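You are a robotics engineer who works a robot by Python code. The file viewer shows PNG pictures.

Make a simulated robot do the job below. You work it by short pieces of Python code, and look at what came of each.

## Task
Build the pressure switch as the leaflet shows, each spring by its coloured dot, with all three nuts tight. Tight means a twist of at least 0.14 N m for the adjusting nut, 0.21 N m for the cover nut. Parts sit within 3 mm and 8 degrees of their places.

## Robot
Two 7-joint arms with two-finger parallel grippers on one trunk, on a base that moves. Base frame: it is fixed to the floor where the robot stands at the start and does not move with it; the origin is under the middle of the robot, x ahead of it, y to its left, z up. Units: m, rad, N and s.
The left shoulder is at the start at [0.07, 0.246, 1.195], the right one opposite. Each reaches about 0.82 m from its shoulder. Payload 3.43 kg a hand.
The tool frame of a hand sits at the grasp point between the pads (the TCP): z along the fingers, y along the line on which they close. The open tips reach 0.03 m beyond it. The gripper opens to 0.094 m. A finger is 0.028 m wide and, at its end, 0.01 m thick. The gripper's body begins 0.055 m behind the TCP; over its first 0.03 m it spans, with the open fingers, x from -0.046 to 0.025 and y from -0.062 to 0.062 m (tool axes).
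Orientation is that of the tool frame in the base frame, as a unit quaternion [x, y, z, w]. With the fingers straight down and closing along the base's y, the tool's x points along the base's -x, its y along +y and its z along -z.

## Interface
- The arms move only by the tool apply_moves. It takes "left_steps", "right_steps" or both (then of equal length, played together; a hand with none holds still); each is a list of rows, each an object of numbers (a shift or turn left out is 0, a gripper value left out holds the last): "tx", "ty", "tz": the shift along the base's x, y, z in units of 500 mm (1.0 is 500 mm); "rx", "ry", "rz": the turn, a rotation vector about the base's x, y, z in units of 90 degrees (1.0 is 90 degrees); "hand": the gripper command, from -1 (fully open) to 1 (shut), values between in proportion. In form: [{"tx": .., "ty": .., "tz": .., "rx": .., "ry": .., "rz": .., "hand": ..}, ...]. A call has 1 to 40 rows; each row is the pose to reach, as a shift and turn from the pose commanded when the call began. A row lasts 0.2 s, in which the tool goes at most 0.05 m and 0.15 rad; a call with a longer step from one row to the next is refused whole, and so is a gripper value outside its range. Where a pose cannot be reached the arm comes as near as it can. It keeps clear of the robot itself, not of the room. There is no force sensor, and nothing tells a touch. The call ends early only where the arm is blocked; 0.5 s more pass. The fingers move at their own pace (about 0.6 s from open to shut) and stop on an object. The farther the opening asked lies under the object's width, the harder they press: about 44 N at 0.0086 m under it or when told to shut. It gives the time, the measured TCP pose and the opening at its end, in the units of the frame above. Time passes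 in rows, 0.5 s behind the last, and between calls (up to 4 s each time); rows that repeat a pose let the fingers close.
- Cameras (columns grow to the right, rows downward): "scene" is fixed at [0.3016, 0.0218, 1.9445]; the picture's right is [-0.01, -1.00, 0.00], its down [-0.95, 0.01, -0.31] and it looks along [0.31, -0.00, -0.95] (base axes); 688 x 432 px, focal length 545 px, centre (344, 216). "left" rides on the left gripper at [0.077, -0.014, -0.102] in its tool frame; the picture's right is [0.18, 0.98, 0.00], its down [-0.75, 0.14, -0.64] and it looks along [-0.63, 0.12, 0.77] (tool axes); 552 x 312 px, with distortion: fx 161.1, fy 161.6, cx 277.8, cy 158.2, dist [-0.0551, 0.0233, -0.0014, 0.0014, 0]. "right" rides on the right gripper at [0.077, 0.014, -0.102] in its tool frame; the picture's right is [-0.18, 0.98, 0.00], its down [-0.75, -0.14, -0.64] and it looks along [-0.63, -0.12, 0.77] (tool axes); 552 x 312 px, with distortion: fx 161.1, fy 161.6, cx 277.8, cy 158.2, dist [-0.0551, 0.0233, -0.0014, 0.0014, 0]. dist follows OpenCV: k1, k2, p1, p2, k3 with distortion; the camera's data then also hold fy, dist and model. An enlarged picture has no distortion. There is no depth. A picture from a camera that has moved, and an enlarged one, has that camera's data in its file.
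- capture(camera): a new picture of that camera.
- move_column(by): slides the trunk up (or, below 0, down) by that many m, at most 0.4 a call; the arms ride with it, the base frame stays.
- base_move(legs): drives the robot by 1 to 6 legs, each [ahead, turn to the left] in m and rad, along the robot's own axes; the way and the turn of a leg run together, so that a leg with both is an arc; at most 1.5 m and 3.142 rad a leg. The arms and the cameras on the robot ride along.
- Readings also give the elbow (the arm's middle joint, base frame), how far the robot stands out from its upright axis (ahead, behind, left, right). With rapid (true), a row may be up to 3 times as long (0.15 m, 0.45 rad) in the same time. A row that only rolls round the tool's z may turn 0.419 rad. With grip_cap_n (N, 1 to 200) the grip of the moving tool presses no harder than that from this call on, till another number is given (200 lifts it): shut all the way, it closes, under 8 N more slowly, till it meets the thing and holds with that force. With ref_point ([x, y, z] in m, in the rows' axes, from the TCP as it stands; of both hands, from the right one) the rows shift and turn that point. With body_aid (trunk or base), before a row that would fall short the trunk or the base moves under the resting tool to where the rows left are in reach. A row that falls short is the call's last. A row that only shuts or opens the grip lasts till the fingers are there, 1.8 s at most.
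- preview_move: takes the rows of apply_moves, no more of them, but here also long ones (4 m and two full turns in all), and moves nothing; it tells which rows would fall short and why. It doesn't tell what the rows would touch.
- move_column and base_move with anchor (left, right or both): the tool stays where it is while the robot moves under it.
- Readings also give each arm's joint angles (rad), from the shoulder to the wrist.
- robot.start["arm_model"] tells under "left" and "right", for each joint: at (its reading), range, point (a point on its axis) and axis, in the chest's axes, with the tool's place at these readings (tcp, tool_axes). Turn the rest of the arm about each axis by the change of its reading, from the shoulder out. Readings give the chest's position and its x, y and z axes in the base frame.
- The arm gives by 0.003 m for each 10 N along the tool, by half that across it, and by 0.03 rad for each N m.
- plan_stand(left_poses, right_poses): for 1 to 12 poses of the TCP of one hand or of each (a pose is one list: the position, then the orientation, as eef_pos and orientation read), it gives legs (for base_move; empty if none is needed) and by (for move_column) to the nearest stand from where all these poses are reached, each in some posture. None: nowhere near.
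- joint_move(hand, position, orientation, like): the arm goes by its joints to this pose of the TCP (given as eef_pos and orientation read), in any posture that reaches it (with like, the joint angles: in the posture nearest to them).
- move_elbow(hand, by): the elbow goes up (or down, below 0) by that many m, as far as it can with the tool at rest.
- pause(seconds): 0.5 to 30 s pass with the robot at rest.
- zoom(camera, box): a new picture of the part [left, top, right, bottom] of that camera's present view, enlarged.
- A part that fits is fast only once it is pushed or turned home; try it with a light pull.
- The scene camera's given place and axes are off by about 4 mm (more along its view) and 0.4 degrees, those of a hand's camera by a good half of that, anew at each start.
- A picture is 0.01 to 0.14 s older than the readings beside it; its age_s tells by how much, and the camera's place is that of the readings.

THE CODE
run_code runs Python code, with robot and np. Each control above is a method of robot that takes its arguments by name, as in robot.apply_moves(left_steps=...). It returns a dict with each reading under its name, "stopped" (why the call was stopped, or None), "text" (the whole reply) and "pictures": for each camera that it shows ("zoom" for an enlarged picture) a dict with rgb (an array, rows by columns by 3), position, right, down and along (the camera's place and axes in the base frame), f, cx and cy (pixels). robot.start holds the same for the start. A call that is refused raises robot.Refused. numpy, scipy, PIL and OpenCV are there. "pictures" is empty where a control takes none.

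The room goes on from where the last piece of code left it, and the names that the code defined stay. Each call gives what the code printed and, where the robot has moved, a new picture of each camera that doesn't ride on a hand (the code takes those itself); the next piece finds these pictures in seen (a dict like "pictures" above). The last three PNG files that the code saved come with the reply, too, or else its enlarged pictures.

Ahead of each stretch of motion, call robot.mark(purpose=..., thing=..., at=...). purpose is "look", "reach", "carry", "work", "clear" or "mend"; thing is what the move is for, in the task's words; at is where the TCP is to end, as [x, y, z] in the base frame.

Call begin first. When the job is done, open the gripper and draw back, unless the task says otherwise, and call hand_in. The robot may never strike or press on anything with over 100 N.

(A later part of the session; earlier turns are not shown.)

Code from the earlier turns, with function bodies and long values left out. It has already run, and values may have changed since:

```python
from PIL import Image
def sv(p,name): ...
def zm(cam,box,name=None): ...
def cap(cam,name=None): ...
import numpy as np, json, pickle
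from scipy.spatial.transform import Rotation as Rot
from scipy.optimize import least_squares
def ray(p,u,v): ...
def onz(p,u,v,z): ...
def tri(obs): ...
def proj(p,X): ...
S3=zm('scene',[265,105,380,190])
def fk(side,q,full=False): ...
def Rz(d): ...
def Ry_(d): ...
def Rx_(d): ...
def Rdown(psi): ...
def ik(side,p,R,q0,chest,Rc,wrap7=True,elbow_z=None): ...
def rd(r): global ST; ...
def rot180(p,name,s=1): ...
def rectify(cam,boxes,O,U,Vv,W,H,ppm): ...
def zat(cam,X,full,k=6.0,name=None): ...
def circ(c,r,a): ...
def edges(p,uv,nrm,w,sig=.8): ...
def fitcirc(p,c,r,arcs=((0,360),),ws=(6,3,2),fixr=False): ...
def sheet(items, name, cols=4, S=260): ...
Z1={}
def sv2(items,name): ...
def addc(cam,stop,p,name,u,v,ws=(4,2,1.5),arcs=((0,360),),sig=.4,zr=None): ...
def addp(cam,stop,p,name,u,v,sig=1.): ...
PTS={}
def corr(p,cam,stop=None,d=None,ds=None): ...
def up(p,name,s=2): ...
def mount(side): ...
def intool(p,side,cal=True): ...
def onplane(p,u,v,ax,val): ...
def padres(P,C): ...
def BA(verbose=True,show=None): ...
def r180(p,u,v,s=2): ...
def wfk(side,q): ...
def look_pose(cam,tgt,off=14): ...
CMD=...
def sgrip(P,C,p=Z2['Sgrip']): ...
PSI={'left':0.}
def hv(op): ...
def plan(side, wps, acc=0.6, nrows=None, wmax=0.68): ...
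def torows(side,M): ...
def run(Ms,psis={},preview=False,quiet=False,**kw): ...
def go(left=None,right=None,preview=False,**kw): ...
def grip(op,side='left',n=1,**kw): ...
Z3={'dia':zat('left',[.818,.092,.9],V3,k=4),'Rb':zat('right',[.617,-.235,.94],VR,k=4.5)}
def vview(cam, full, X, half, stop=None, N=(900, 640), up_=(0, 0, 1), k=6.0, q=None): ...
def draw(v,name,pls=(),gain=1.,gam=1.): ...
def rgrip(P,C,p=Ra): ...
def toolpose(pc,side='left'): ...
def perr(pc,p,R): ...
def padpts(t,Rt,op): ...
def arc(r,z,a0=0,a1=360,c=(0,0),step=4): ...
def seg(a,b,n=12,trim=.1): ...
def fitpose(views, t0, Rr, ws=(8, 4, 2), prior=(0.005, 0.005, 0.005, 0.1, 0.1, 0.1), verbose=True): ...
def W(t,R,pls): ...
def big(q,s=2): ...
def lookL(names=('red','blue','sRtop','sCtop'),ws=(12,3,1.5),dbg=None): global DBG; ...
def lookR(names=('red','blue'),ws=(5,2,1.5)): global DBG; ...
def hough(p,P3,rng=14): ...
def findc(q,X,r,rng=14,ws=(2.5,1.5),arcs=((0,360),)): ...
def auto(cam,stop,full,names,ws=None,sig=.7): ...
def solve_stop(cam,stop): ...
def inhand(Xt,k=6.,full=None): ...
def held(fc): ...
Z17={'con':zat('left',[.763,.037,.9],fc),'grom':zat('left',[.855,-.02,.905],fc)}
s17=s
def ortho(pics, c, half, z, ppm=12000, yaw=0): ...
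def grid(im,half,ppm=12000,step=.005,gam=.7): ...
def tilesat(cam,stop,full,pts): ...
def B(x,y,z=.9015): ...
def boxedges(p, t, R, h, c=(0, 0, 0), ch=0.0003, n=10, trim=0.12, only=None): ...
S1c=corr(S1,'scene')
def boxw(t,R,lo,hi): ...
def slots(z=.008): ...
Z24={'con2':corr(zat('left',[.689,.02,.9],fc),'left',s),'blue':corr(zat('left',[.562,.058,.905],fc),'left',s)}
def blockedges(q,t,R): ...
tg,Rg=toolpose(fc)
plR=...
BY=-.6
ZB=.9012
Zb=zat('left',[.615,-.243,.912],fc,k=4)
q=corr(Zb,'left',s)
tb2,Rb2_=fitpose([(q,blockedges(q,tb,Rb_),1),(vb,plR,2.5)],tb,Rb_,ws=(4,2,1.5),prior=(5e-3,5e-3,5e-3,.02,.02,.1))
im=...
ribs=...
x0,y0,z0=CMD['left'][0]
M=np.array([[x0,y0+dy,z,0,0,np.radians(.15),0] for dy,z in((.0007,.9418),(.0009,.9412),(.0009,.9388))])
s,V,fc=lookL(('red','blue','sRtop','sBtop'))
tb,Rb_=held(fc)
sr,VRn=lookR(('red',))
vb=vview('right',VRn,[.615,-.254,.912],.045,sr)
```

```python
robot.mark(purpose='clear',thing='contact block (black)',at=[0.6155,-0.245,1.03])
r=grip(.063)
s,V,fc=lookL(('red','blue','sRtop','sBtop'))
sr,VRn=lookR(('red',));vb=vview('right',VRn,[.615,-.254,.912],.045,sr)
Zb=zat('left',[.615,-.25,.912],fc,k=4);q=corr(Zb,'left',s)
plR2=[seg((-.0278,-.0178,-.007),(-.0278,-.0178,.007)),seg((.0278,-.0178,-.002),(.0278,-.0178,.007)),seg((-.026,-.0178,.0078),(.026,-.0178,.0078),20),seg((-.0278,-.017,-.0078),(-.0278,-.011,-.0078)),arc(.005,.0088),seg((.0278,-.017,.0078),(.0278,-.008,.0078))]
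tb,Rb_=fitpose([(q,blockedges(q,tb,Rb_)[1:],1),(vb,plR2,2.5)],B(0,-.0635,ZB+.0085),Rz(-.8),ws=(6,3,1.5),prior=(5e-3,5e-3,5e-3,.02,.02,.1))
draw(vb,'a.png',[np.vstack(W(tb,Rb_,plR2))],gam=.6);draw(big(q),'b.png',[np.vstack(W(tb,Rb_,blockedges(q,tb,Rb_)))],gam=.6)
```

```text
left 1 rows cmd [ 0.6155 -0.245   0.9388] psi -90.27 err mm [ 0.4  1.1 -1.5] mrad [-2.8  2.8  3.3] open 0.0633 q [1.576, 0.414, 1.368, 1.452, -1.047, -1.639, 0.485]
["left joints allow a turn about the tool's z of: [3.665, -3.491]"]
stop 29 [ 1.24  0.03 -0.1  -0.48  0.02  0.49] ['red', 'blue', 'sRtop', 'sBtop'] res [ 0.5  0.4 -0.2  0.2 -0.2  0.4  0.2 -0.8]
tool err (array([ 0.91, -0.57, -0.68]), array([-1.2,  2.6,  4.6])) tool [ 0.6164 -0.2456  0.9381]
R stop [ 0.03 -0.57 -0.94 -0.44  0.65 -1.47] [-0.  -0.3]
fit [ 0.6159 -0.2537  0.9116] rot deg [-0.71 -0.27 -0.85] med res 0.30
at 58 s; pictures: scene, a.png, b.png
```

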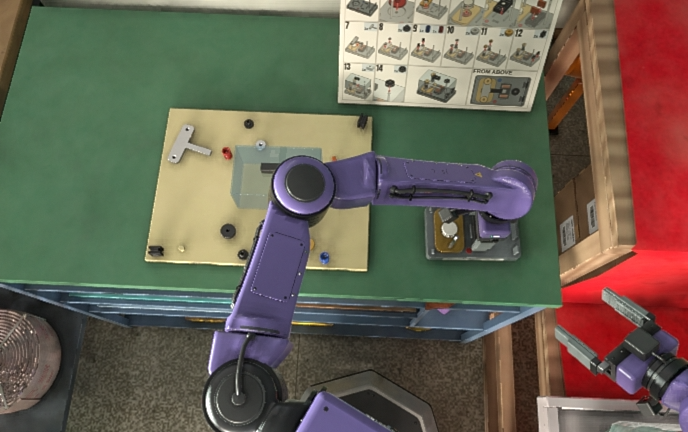

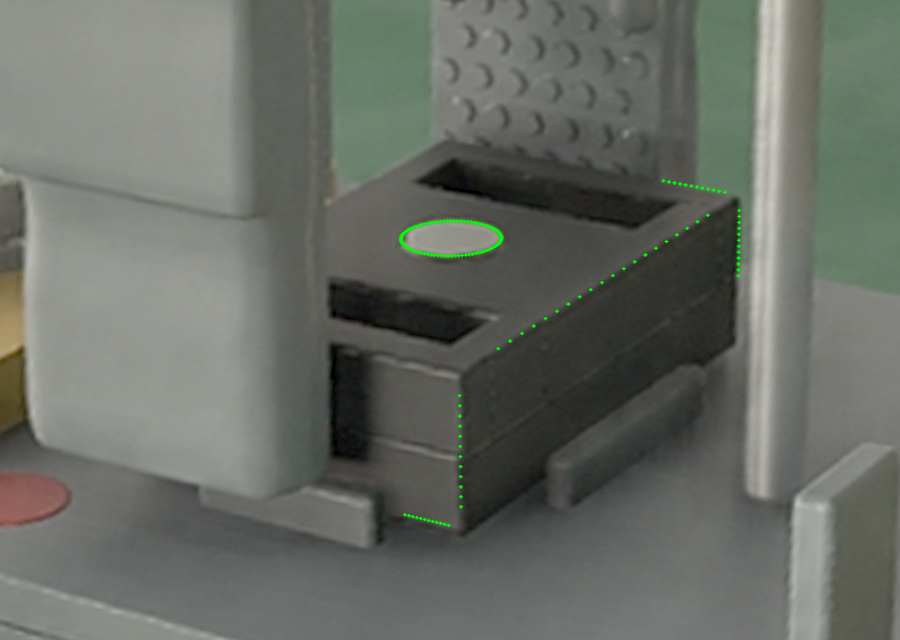

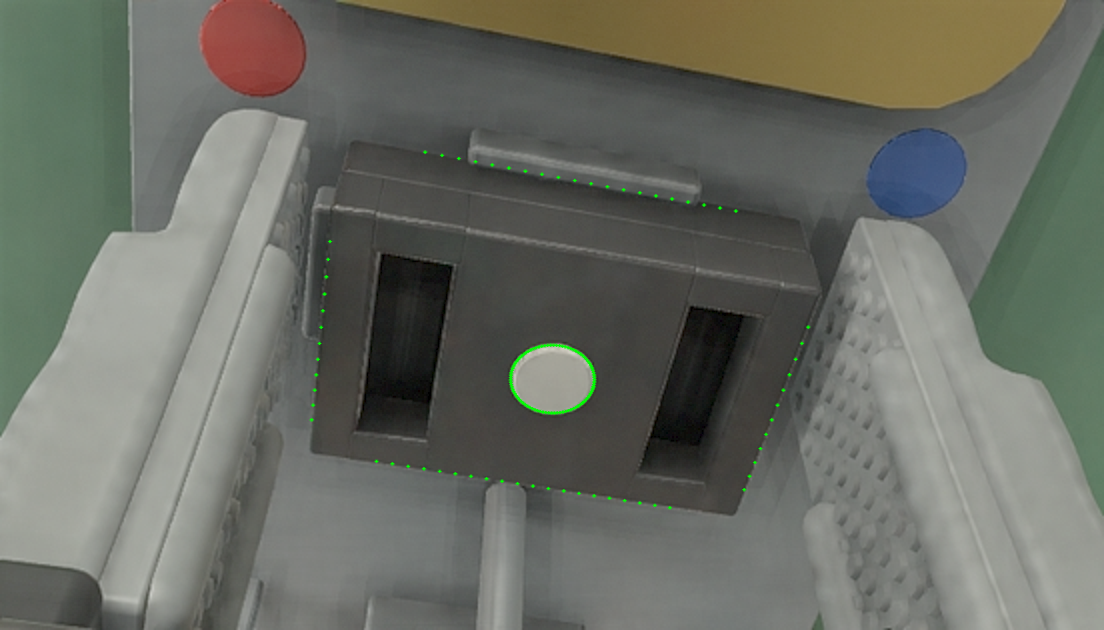

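```python
robot.mark(purpose='work',thing='contact block (black): press home',at=[0.6158,-0.2465,0.94])
x0,y0,z0=CMD['left'][0]
r=go([dict(p=[x0-.0003,y0-.001,.9435],v=.03)])
r=grip(0.,grip_cap_n=44)
s,V,fc=lookL(('red','blue','sRtop','sBtop'))
r=go([dict(p=[x0-.0003,y0-.001,.9345],v=.015)])
def blockpose(fc,s,guess,show=True):
    sr,VRn=lookR(('red',));vb=vview('right',VRn,[.615,-.254,.912],.045,sr)
    q=corr(zat('left',[.615,-.25,.912],fc,k=4),'left',s)
    tb,Rb_=fitpose([(q,blockedges(q,guess,Rz(-.8))[1:],1),(vb,plR2,2.5)],guess,Rz(-.8),ws=(6,3,1.5),prior=(5e-3,5e-3,5e-3,.02,.02,.1))
    if show: draw(vb,'a.png',[np.vstack(W(tb,Rb_,plR2))],gam=.6)
    return tb,Rb_
s,V,fc=lookL(('red','blue','sRtop','sBtop'));tb,Rb_=blockpose(fc,s,B(0,-.0637,ZB+.009))
```

```text
left 1 rows cmd [ 0.6152 -0.246   0.9435] psi -90.27 err mm [ 0.5 -0.7 -0.1] mrad [-5.6  2.8  3.3] open 0.0633 q [1.588, 0.412, 1.368, 1.452, -1.033, -1.646, 0.489]
["left joints allow a turn about the tool's z of: [3.665, -3.491]"]
left 1 rows cmd [ 0.6152 -0.246   0.9435] psi -90.27 err mm [ 0.9 -0.4  0.4] mrad [-2.8  2.8  3.3] open 0.055 q [1.59, 0.412, 1.367, 1.452, -1.031, -1.648, 0.487]
["left joints allow a turn about the tool's z of: [3.665, -3.491]"]
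stop 30 [ 0.47 -0.24 -0.81  0.1   0.68  0.48] ['red', 'blue', 'sRtop', 'sBtop'] res [ 0.3  0.3 -0.8 -0.8  0.2  0.6  0.3 -0.4]
tool err (array([ 1.2 , -0.45,  1.02]), array([-1.8,  1.7,  4.6])) tool [ 0.6164 -0.2464  0.9445]
left 4 rows cmd [ 0.6152 -0.246   0.9345] psi -90.27 err mm [ 0.4 -0.2  7.9] mrad [-4.2  1.4  3.3] open 0.055 q [1.588, 0.405, 1.363, 1.442, -1.033, -1.641, 0.482]
["left joints allow a turn about the tool's z of: [3.665, -3.491]"]
stop 31 [-0.39 -0.58  0.56  0.46  0.18  0.41] ['red', 'blue', 'sRtop', 'sBtop'] res [ 0.3  0.  -0.4 -0.5 -0.4  0.5  0.3  0. ]
tool err (array([ 0.88, -0.54,  8.78]), array([-3.8,  1.2,  4.9])) tool [ 0.6161 -0.2465  0.9433]
R stop [-0.17 -0.1  -0.66  0.06  0.6  -1.05] [ 0.3 -0.2]
fit [ 0.6159 -0.254   0.9103] rot deg [-0.65 -0.07 -0.93] med res 0.32
at 61 s; pictures: scene, a.png
```

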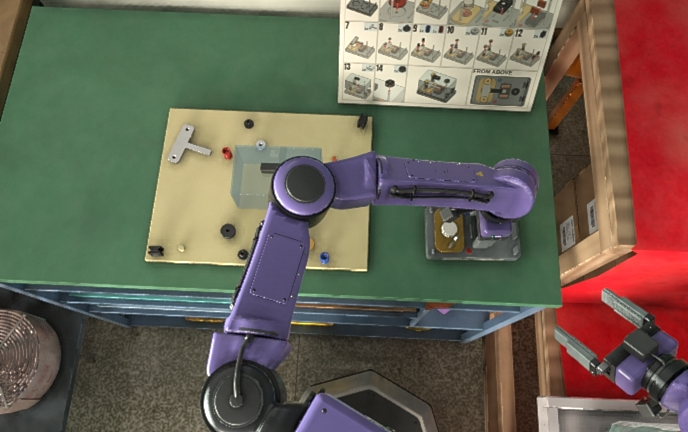

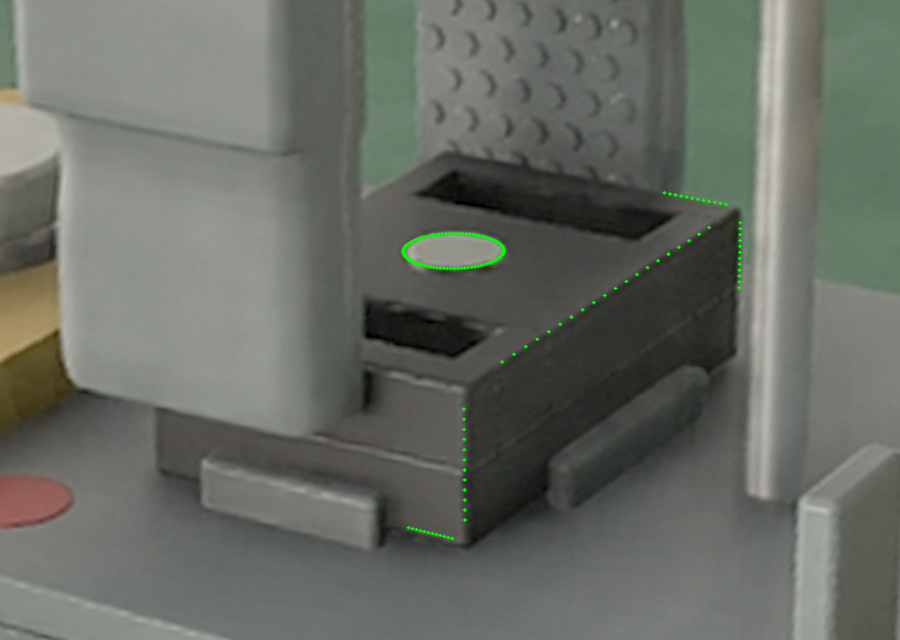

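```python
sr,VRn=lookR(('red',));vb=vview('right',VRn,B(-.028,-.078,.904),.018,sr)
def rectw(t,R,hx,hy,z,n=40):
    c=[(-hx,-hy),(hx,-hy),(hx,hy),(-hx,hy)];P=np.vstack([seg((*c[i],0),(*c[(i+1)%4],0),n,0) for i in range(4)])@R.T+t;P[:,2]=z;return P
draw(vb,'a.png',[rectw(tb,Rb_,.028,.018,ZB),np.vstack([seg(B(-.0309,-.0636-.0095,z),B(-.0309,-.0636+.0095,z),20,0) for z in(ZB,.9056)]+[seg(B(-.0138,-.0636-.0209,z),B(.0138,-.0636-.0209,z),20,0) for z in(ZB,.9056)])],gam=.5)
```

```text
R stop [-0.19 -0.07 -0.66  0.08  0.61 -1.01] [ 0.3 -0.2]
at 61 s; pictures: a.png
```

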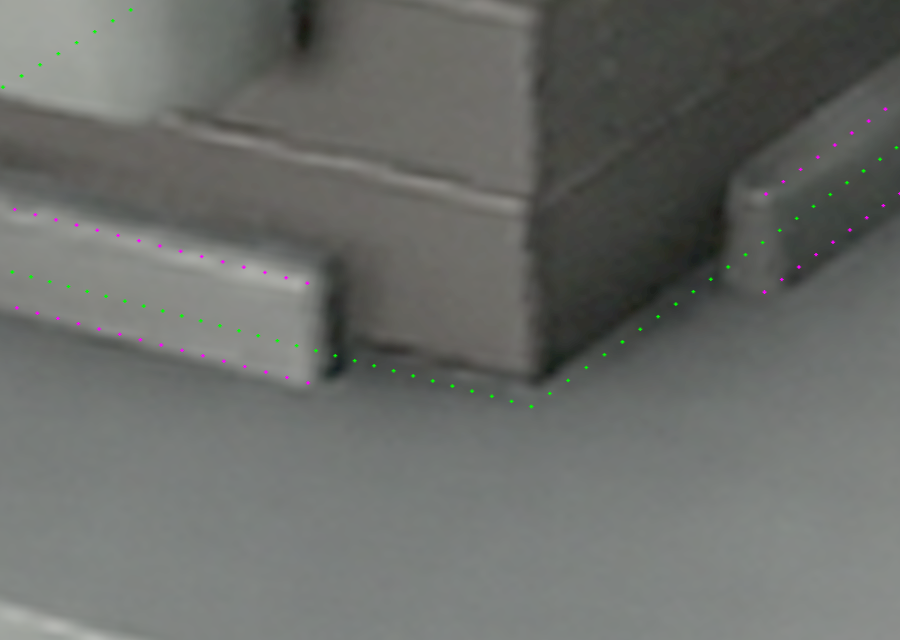

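```python
x0,y0,z0=CMD['left'][0]
r=go([dict(p=[x0,y0,.9305],v=.015)])
s,V,fc=lookL(('red','blue','sRtop','sBtop'));tb,Rb_=blockpose(fc,s,B(0,-.0637,ZB+.0088))
sr,VRn=lookR(('red',));vb=vview('right',VRn,B(-.028,-.078,.904),.018,sr);draw(vb,'b.png',[rectw(tb,Rb_,.028,.018,ZB)],gam=.5)
```

```text
left 2 rows cmd [ 0.6152 -0.246   0.9305] psi -90.27 err mm [ 0.4 -0.2 11.8] mrad [-5.7  0.   4.7] open 0.055 q [1.581, 0.408, 1.379, 1.443, -1.035, -1.655, 0.487]
["left joints allow a turn about the tool's z of: [3.665, -3.491]"]
stop 32 [-0.41 -0.6   0.5   0.48  0.18  0.42] ['red', 'blue', 'sRtop', 'sBtop'] res [ 0.3  0.  -0.4 -0.5 -0.4  0.5  0.3  0. ]
tool err (array([ 0.85, -0.49, 12.74]), array([-5.2,  0.1,  4.7])) tool [ 0.6161 -0.2465  0.9432]
R stop [ 0.08 -0.26 -0.43  0.08  0.27 -1.3 ] [ 0.2 -0.1]
fit [ 0.616  -0.254   0.9104] rot deg [-0.74 -0.41 -1.  ] med res 0.40
R stop [ 0.06 -0.26 -0.46  0.07  0.31 -1.29] [ 0.2 -0.1]
at 62 s; pictures: scene, a.png, b.png
```

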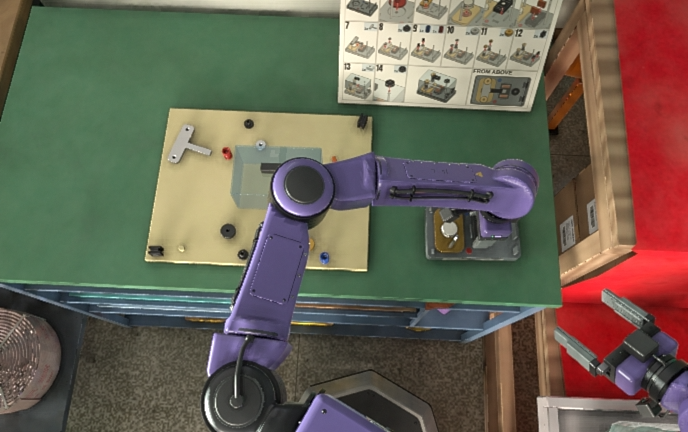

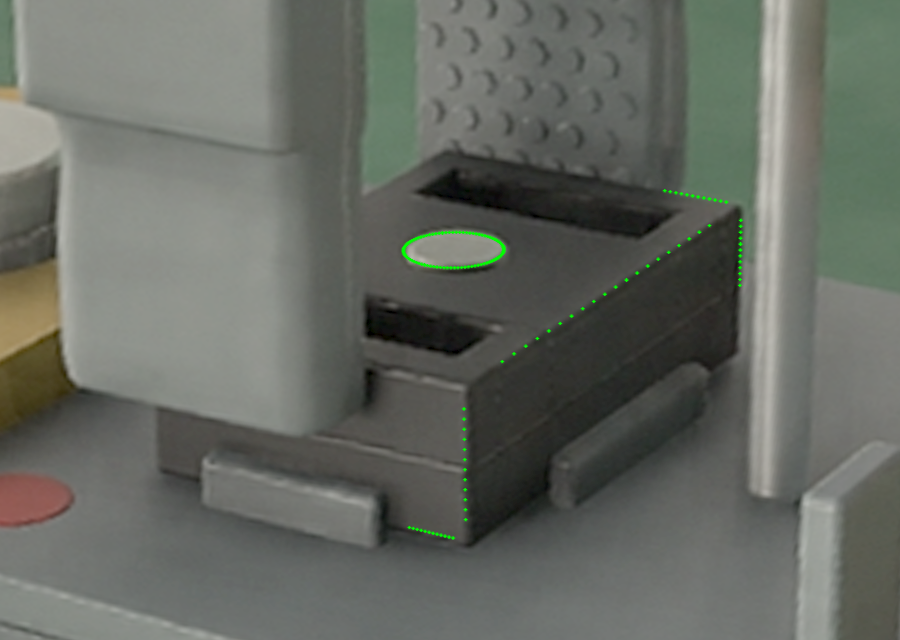

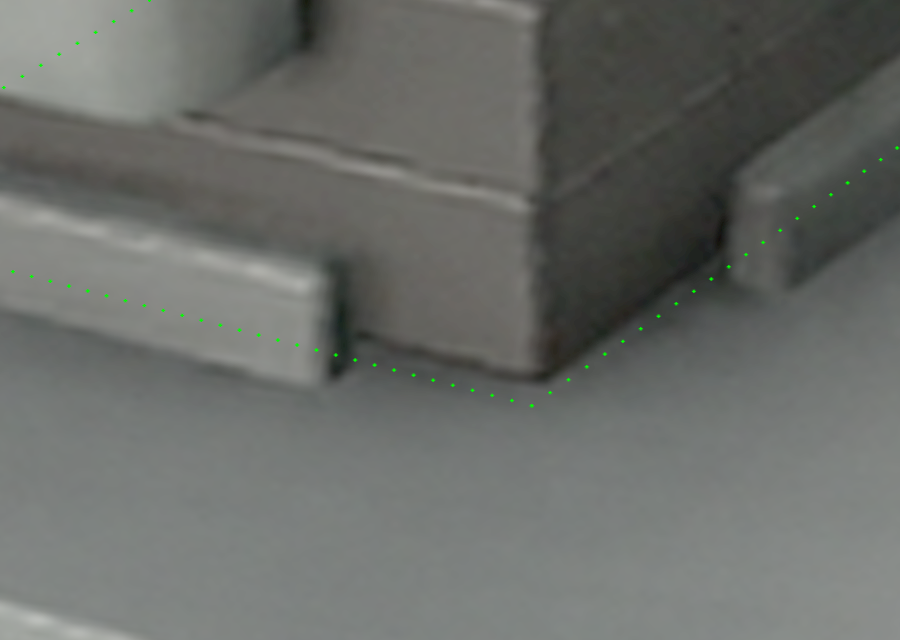

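```python
x0,y0,z0=CMD['left'][0]
r=go([dict(p=[x0,y0,.9452],v=.03)])
s,V,fc=lookL(('red','blue','sRtop','sBtop'));tb,Rb_=blockpose(fc,s,B(0,-.0637,ZB+.0095))
sr,VRn=lookR(('red',));vb=vview('right',VRn,B(-.028,-.078,.904),.018,sr);draw(vb,'b.png',[rectw(tb,Rb_,.028,.018,ZB)],gam=.5)
```

```text
left 3 rows cmd [ 0.6152 -0.246   0.9452] psi -90.27 err mm [ 0.4 -0.3 -2.8] mrad [-4.2  1.4  4.7] open 0.055 q [1.592, 0.414, 1.37, 1.457, -1.031, -1.649, 0.49]
["left joints allow a turn about the tool's z of: [3.665, -3.491]"]
stop 33 [-0.42 -0.6   0.54  0.44  0.22  0.47] ['red', 'blue', 'sRtop', 'sBtop'] res [ 0.3  0.1 -0.4 -0.5 -0.4  0.5  0.3 -0. ]
tool err (array([ 0.91, -0.55, -1.95]), array([-3.8,  1.2,  4.5])) tool [ 0.6161 -0.2465  0.9433]
R stop [ 0.43 -0.82 -0.56 -0.39  0.12 -1.89] [-0.2 -0.1]
fit [ 0.6159 -0.2539  0.9104] rot deg [-0.59 -0.17 -0.97] med res 0.37
R stop [ 0.44 -0.83 -0.57 -0.4   0.12 -1.89] [-0.2 -0.1]
at 63 s; pictures: scene, a.png, b.png
```

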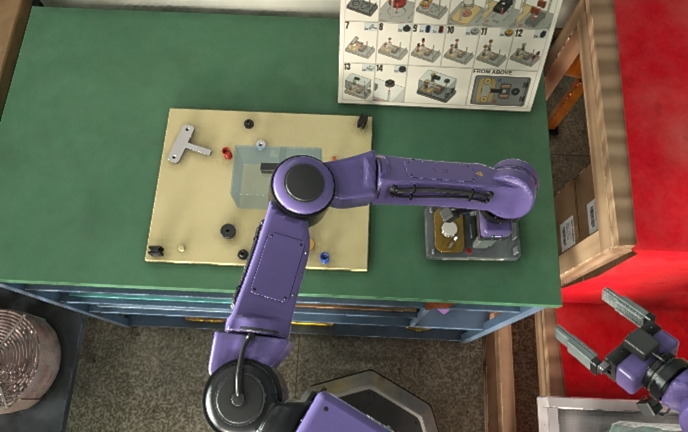

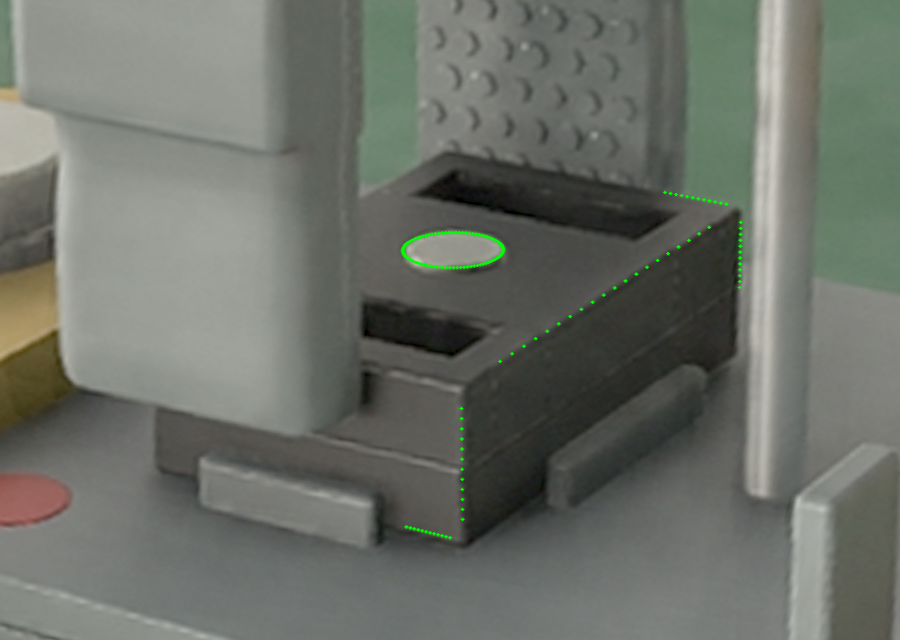

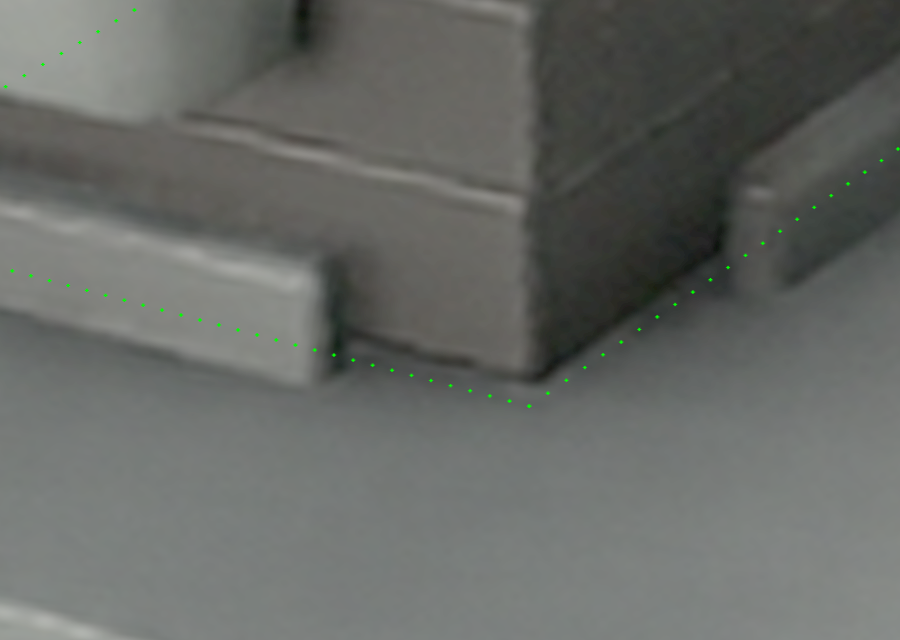

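```python
robot.mark(purpose='clear',thing='contact block (black)',at=[0.6152,-0.246,1.03])
r=grip(.063)
s,V,fc=lookL(('red','blue','sRtop','sBtop'));tb,Rb_=blockpose(fc,s,B(0,-.0637,ZB+.009),False)
TS=tilesat('left',s,V,[B(x,-.064,.918) for x in(-.018,.018)])
im=grid(ortho(TS,B(0,-.064),.03,tb[2]+.008,ppm=16000,yaw=BY),.03,16000,.0025,gam=.5);Image.fromarray(im).save('a.png')
sr,VRn=lookR(('red',));vc=vview('right',VRn,[.725,.03,.9],.05,sr)
hc=[.012,.004,.01];CON={}
for nm,t0,yaw,pics in(('con1',[.763,.0375,.901],16,[corr(Z17['con'],'left',s17),corr(Z3['con'],'left',3),corr(S3,'scene')]),('con2',[.689,.0205,.901],77,[Z24['con2'],S1c,corr(Z1['Rblk'],'right',1)])):
    t,R=np.array(t0),Rz(yaw)
    for it in range(2):
        vs=[(p,boxedges(p,t,R,hc,only='sil'),1) for p in pics]+[(vc,boxedges(vc,t,R,hc,only='sil'),2.5)]
        t,R=fitpose(vs,t,R,ws=(10,5,2) if it==0 else (3,2),prior=(5e-3,5e-3,5e-3,1e-4,1e-4,.2))
    CON[nm]=(t,R);p=pics[0];draw(big(p),'b.png' if nm=='con1' else 'c.png',[np.vstack(W(t,R,boxedges(p,t,R,hc)))],gam=.7)
```

```text
left 1 rows cmd [ 0.6152 -0.246   0.9452] psi -90.27 err mm [ 1.1 -0.5 -0.1] mrad [-4.2  1.4  4.7] open 0.0627 q [1.595, 0.414, 1.37, 1.456, -1.026, -1.653, 0.492]
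["left joints allow a turn about the tool's z of: [3.665, -3.491]"]
stop 34 [ 1.14 -0.43 -0.88  0.03 -0.14  0.18] ['red', 'blue', 'sRtop', 'sBtop'] res [ 0.8  0.  -0.3 -0.2 -0.1  0.3 -0.1 -0.2]
tool err (array([ 1.3 , -0.71,  0.27]), array([-3.5,  2.1,  5. ])) tool [ 0.6165 -0.2467  0.9455]
R stop [ 0.48 -0.9  -0.57 -0.45  0.09 -1.97] [-0.2 -0.1]
fit [ 0.6159 -0.254   0.9104] rot deg [-0.6  -0.17 -0.91] med res 0.30
R stop [ 0.48 -0.9  -0.58 -0.45  0.09 -1.96] [-0.2 -0.1]
fit [0.7629 0.0365 0.9005] rot deg [-0.   0.  18.9] med res 0.71
fit [0.7629 0.0365 0.9006] rot deg [-0.   -0.   19.61] med res 0.82
fit [0.6899 0.0202 0.9001] rot deg [ 0.   -0.   74.27] med res 0.65
fit [0.6898 0.0201 0.9001] rot deg [ 0.  -0.  74.3] med res 0.67
at 64 s; pictures: scene, a.png, b.png, c.png
```

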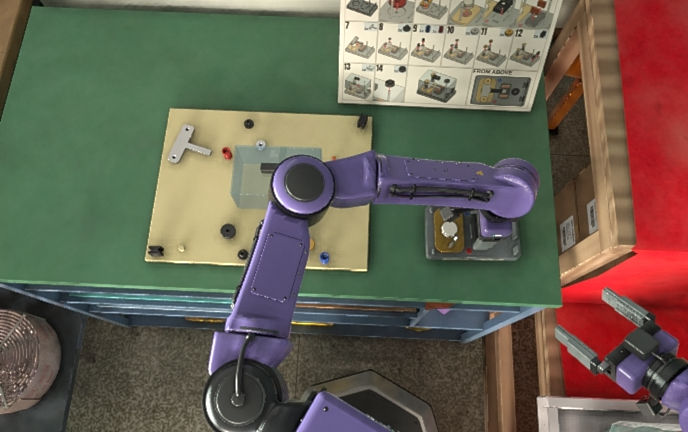

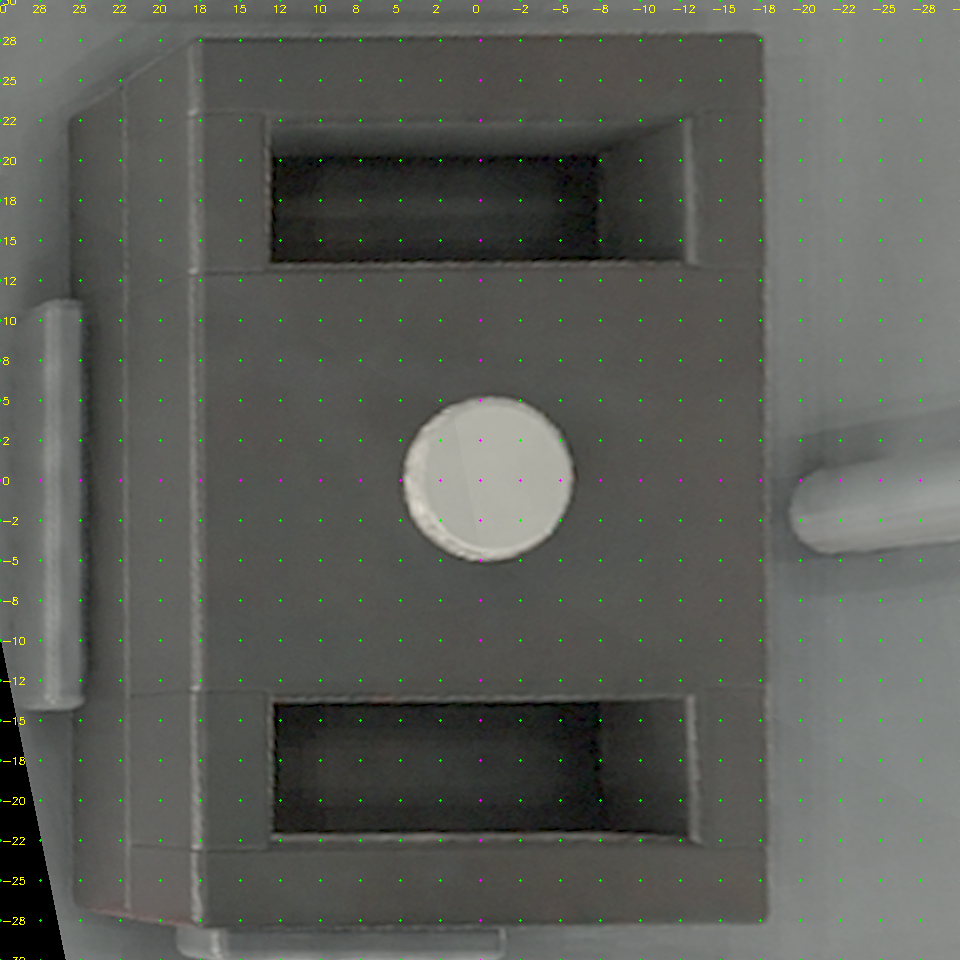

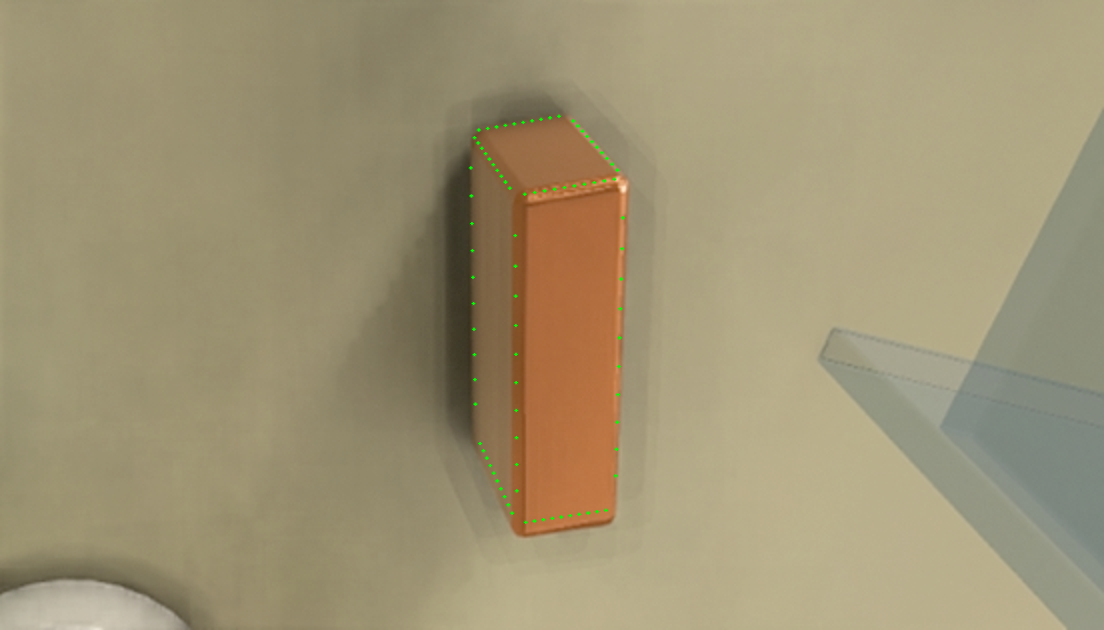

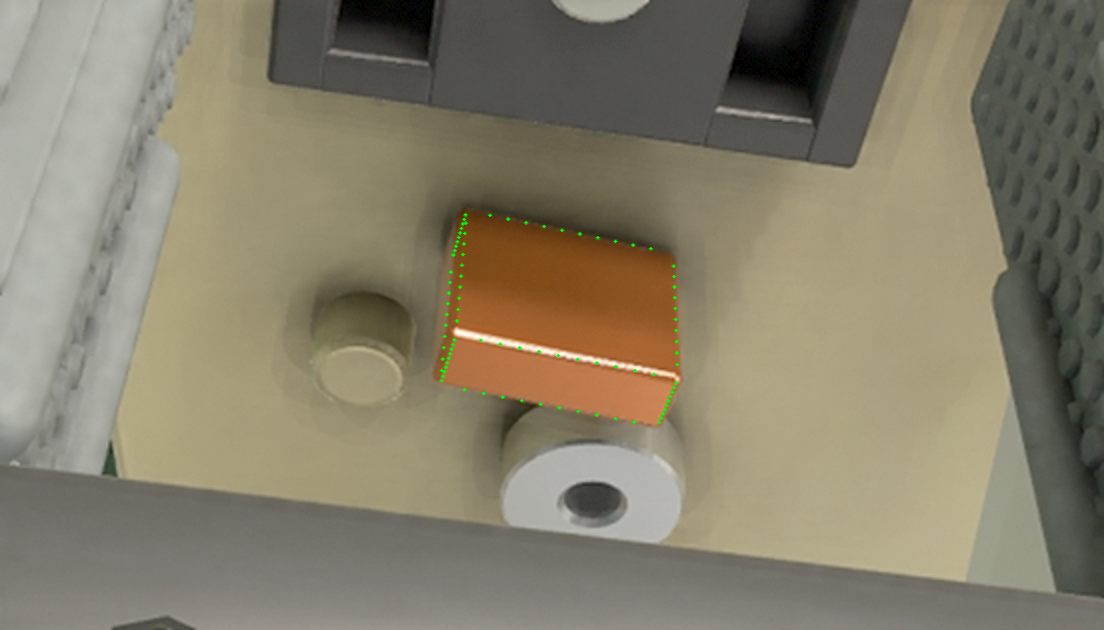

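```python
BLK=(tb.copy(),Rz(-.85));hc=[.0125,.004,.0098]
robot.mark(purpose='reach',thing='first copper contact',at=[0.69,0.02,0.932])
x0,y0,_=CMD['left'][0]
wp=[dict(p=[x0,y0,1.03],b=.015),dict(p=[.6888,.0195,1.03],b=.04,psi=-105.7,op=.019),dict(p=[.6888,.0195,.946],v=.12)]
r=go(wp)
s,V,fc=lookL(('wash1','nutA','nutB'),dbg='c.png');tg,Rg=toolpose(fc)
q=corr(zat('left',[.69,.02,.903],fc),'left',s);sr,VRn=lookR(('red',));vc=vview('right',VRn,[.69,.02,.905],.03,sr)
t,R=CON['con2']
t,R=fitpose([(q,boxedges(q,t,R,hc,only='sil'),1),(vc,boxedges(vc,t,R,hc,only='sil'),3)],t,R,ws=(6,3,2),prior=(5e-3,5e-3,5e-3,1e-4,1e-4,.2))
draw(big(q),'a.png',[np.vstack(W(t,R,boxedges(q,t,R,hc)))],gam=.7);draw(vc,'b.png',[np.vstack(W(t,R,boxedges(vc,t,R,hc)))],gam=.7)
print('in tool',Rg.T@(t-tg))
```

```text
left 13 rows cmd [0.6888 0.0195 0.946 ] psi -105.7 err mm [-0.4  0.7  1.9] mrad [4.4 0.8 3. ] open 0.0194 q [1.639, 1.244, 1.337, 1.904, -1.098, -1.686, -0.141]
["left joints allow a turn about the tool's z of: [2.793, -3.142]"]
nutB out of view
stop 35 [ 1.2   0.05  0.47  0.03 -0.15 -0.21] ['wash1', 'nutA'] res [ 0.4  0.2 -0.1 -0.1]
tool err (array([ 0.41, -0.03,  1.93]), array([ 5.5, -2.3,  2.9])) tool [0.6892 0.0195 0.9479]
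R stop [ 0.5  -0.91 -0.56 -0.45  0.06 -1.99] [-0.3 -0.1]
fit [0.69   0.02   0.9008] rot deg [ 0.   -0.   75.95] med res 0.62
in tool [0.0004 0.0006 0.0472]
at 67 s; pictures: scene, c.png, a.png, b.png
```

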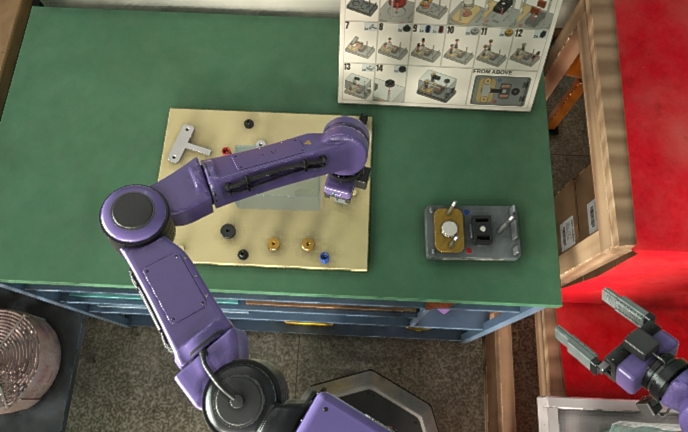

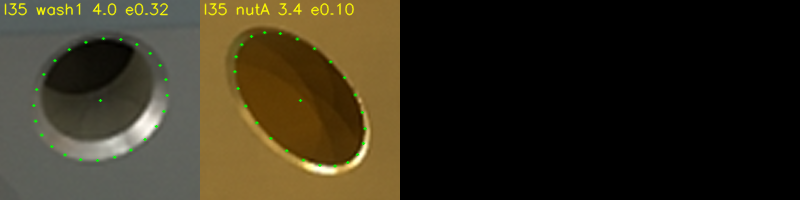

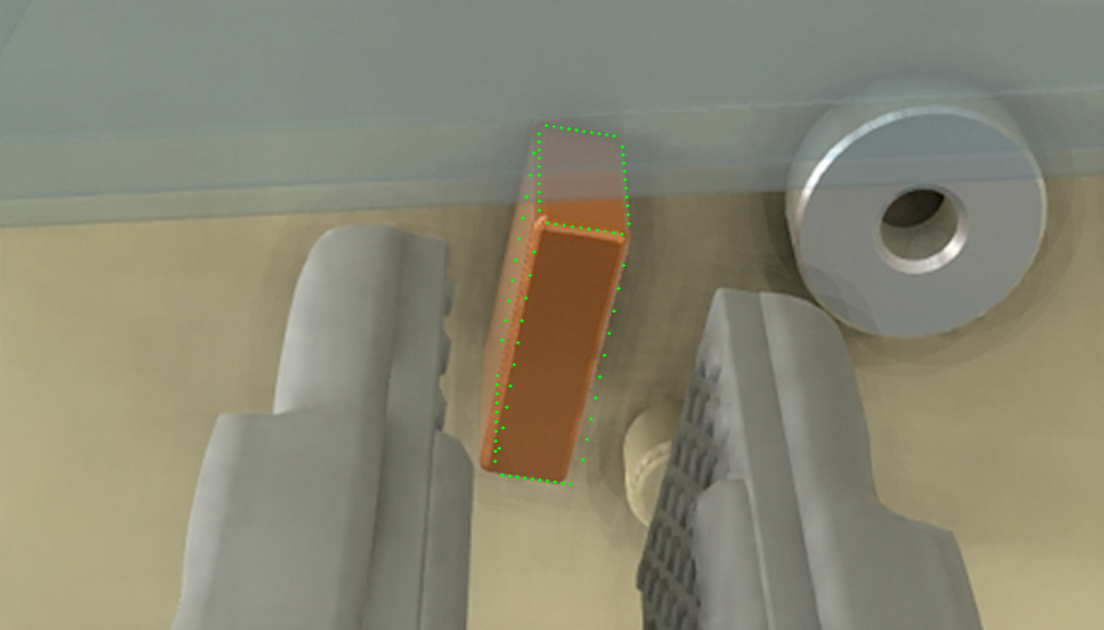

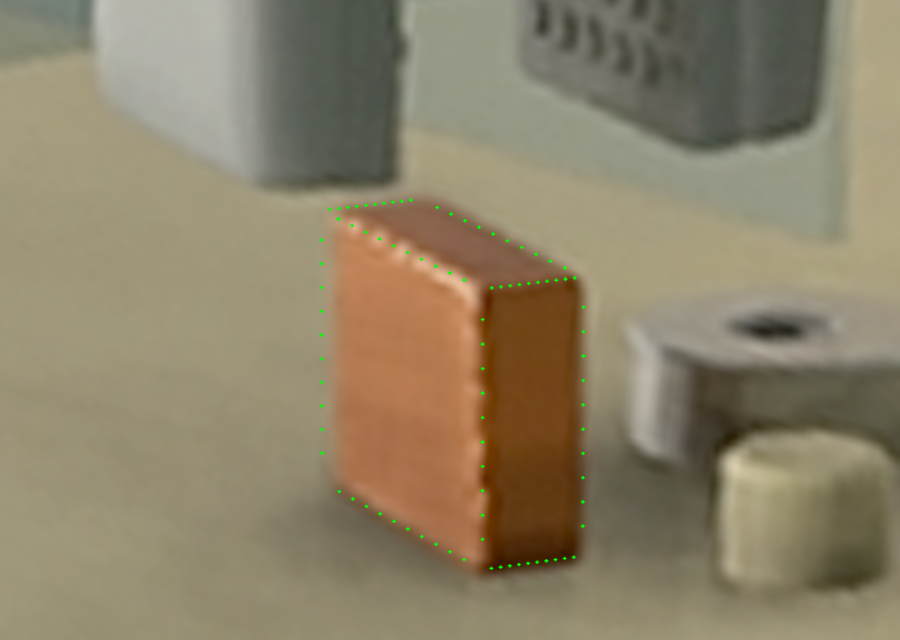

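```python
def fitgen(views,fn,x0,sc_,ws=(6,3,1.5),pri=None,verbose=True):
    # fn(x,i) -> list of world polylines for view i (fixed topology); views: list of (picture, pixel scale)
    x=np.array(x0,float);x0=x.copy();pri=np.array(pri if pri is not None else np.array(sc_)*5)
    for w in ws:
        E=[]
        for i,(p,sc) in enumerate(views):
            pls=fn(x,i);uv=np.vstack([proj(p,P) for P in pls]);tn=np.vstack([np.gradient(proj(p,P),axis=0) for P in pls]);tn/=np.linalg.norm(tn,axis=1)[:,None]+1e-12;n=np.c_[tn[:,1],-tn[:,0]]
            h,w_=p['rgb'].shape[:2];ok=(uv[:,0]>2)&(uv[:,0]<w_-3)&(uv[:,1]>2)&(uv[:,1]<h-3)
            e,g=edges(p,uv[ok],n[ok],w*sc,sig=.8*sc);E.append((p,ok,e,n[ok],sc))
        f=lambda x:np.concatenate([np.sum((proj(p,np.vstack(fn(x,i)))[ok]-e)*n,1)/sc for i,(p,ok,e,n,sc) in enumerate(E)]+[(x-x0)/pri])
        so=least_squares(f,x,loss='cauchy',f_scale=.7,x_scale=sc_);x=so.x
    if verbose: print('fit',np.round(x,5).tolist(),'med res %.2f'%np.median(abs(so.fun[:-len(x)])))
    return x
def edgeids(p,t,R,h,only='sil'):
    o=R.T@(p['position']-t);out=[]
    for ax in range(3):
        i,j=[k for k in range(3) if k!=ax]
        for si in(-1,1):
            for sj in(-1,1):
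                vi,vj=si*o[i]>h[i],sj*o[j]>h[j]
                if (vi!=vj) or (only!='sil' and vi): out.append((ax,i,j,si,sj))
    return out
def boxpl(ids,t,R,h,ch=.0003,n=10,trim=.12):
    out=[]
    for ax,i,j,si,sj in ids:
        a_=np.zeros(3);a_[i]=si*(h[i]-ch);a_[j]=sj*(h[j]-ch);b_=a_.copy();a_[ax]=-h[ax];b_[ax]=h[ax];out.append(t+seg(a_,b_,n,trim)@R.T)
    return out
views=[(q,1),(vc,3),(Z24['con2'],1)];t0=np.array([.6897,.0202,.9005])
ids=[edgeids(p,t0,Rz(72.5),hc) for p,_ in views]
fn=lambda x,i:boxpl(ids[i],x[:3],Rz(x[3]),x[4:7])
x=fitgen(views,fn,np.r_[t0,72.3,.012,.004,.0097],[1e-3]*3+[1]+[5e-4]*3,ws=(5,3,2,1.5))
draw(big(q),'a.png',[np.vstack(fn(x,0))],gam=.7);draw(vc,'b.png',[np.vstack(fn(x,1))],gam=.7);print('in tool',Rg.T@(x[:3]-tg))
```

```text
fit [0.68937, 0.01981, 0.90044, 73.42218, 0.01248, 0.0042, 0.00984] med res 0.41
in tool [0.0001 0.     0.0475]
at 67 s; pictures: a.png, b.png
```

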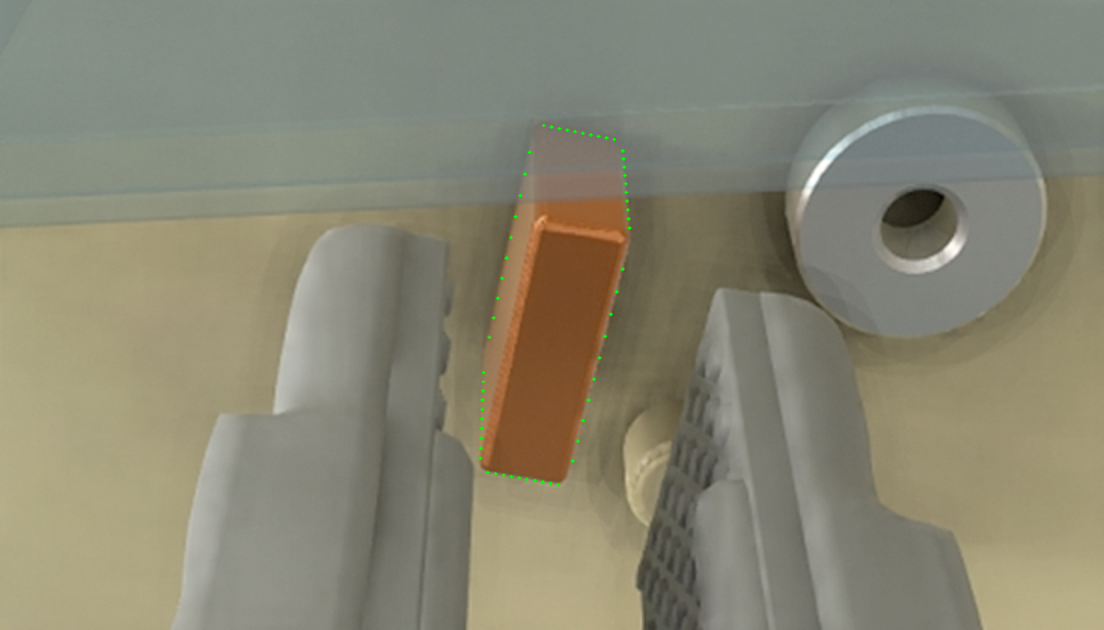

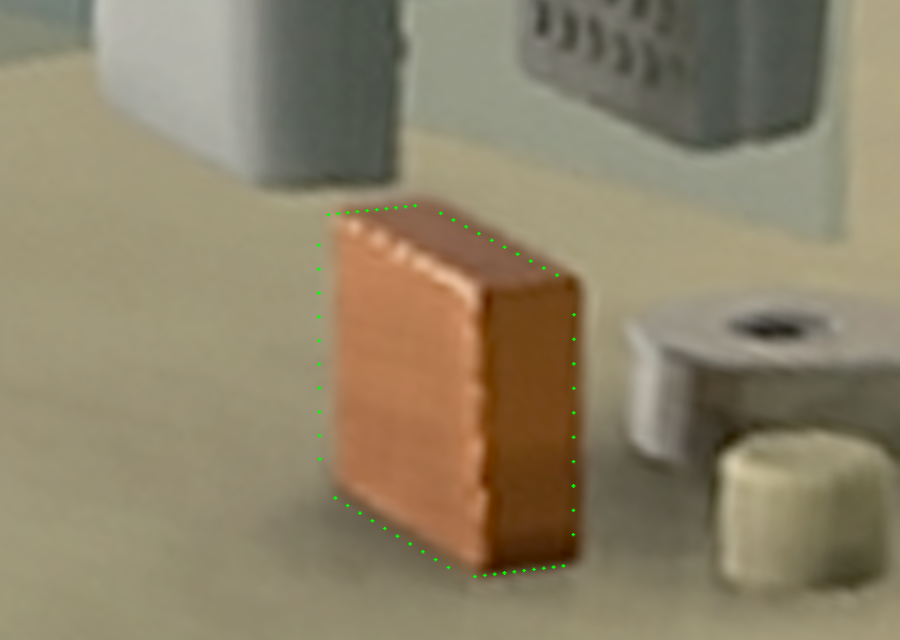

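```python
hc=np.array([.0125,.004,.0099]);x0,y0,_=CMD['left'][0]
r=go([dict(p=[x0,y0,.930],psi=-106.5,v=.06)])
r=grip(0.,grip_cap_n=40)
s,V,fc=lookL(('wash1','nutA'));tg,Rg=toolpose(fc)
qh=inhand([0,0,.03],full=V);zc=(Rg.T@(np.array([.6894,.0198,.9005])-tg))[2];print(zc)
Rh=np.diag([1.,-1,-1])
plh=[seg((.0122,-.003,-.0096),(.0122,.003,-.0096)),seg((.0122,-.003,.0096),(.0122,.003,.0096)),seg((-.0122,-.003,.0096),(-.0122,.001,.0096)),seg((.0122,.0037,-.009),(.0122,.0037,-.001)),seg((.0122,-.0037,-.009),(.0122,-.0037,-.001))]
th,Rh=fitpose([(qh,plh,1)],[0,0,zc],Rh,ws=(6,3,2),prior=(5e-3,5e-4,3e-4,1e-4,.02,1e-4));HOLD=(th,Rh)
draw(big(qh),'a.png',[np.vstack(W(th,Rh,plh))],gam=.7)
def slot(sx,z): return BLK[0]*[1,1,0]+BLK[1]@[sx*.018,0,0]+[0,0,z]
ZT=BLK[0][2]+.008
pt=slot(1,ZT+.0099+.003)-Rdown(-90.85)@th;print(pt)
robot.mark(purpose='carry',thing='first copper contact',at=[float(pt[0]),float(pt[1]),0.95])
wp=[dict(p=[x0,y0,1.035],b=.035),dict(p=[pt[0]-.0006,pt[1]+.0005,1.035],b=.03,psi=-91.05),dict(p=[pt[0]-.0006,pt[1]+.0005,pt[2]],v=.12)]
r=go(wp)
s,V,fc=lookL(('red','blue','sRtop','sBtop'));tc,Rc_=held(fc);print('contact',tc,np.degrees(Rot.from_matrix(Rc_).as_rotvec()),'slot',slot(1,ZT+.0099))
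sr,VRn=lookR(('red',));vc=vview('right',VRn,slot(1,.925),.03,sr);q=corr(zat('left',slot(1,.925),fc),'left',s)
sl=rectw(slot(1,0),BLK[1],.0043,.0129,ZT,20)
draw(vc,'b.png',[np.vstack(W(tc,Rc_,boxedges(vc,tc,Rc_,hc))),sl],gam=.6);draw(big(q),'c.png',[np.vstack(W(tc,Rc_,plh)),sl],gam=.6)
```

```text
left 2 rows cmd [0.6888 0.0195 0.93  ] psi -106.5 err mm [0.8 1.  1.7] mrad [-4.4 -0.8 -1.4] open 0.0194 q [1.545, 1.246, 1.393, 1.894, -1.147, -1.649, -0.178]
["left joints allow a turn about the tool's z of: [2.793, -3.142]"]
left 1 rows cmd [0.6888 0.0195 0.93  ] psi -106.5 err mm [0.8 1.  1.4] mrad [-4.4 -0.8 -1.4] open 0.0066 q [1.545, 1.246, 1.393, 1.894, -1.147, -1.648, -0.18]
["left joints allow a turn about the tool's z of: [2.793, -3.142]"]
stop 36 [ 0.05 -0.18 -0.72  0.    0.09  0.6 ] ['wash1', 'nutA'] res [-0.1 -0.5  0.1  0.3]
tool err (array([0.73, 0.76, 1.83]), array([-4.6, -1. , -0.4])) tool [0.6895 0.0203 0.9318]
0.031330189289881315
fit [-0.0003 -0.      0.0314] rot deg [-179.96    0.      3.71] med res 0.38
[ 0.6339 -0.2539  0.9627]
left 13 rows cmd [ 0.6333 -0.2534  0.9627] psi -91.05 err mm [ 0.2 -2.  -0.9] mrad [-1.4 -1.4  1.4] open 0.0066 q [1.604, 0.38, 1.396, 1.363, -0.99, -1.7, 0.436]
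["left joints allow a turn about the tool's z of: [3.665, -3.491]"]
stop 37 [ 0.17  0.27  0.19  0.2  -0.41  0.85] ['red', 'blue', 'sRtop', 'sBtop'] res [ 0.9  0.2  0.1 -0.3 -0.7  0.4  0.1 -0.4]
tool err (array([ 0.97, -1.97,  0.41]), array([-1.2,  0.7,  1.7])) tool [ 0.6343 -0.2554  0.9631]
contact [ 0.6342 -0.2557  0.9317] [ 1.8128 -1.7805 89.0313] slot [ 0.6339 -0.2542  0.9283]
R stop [ 0.48 -0.91 -0.6  -0.47  0.11 -1.97] [-0.3 -0.1]
at 72 s; pictures: scene, a.png, b.png, c.png
```

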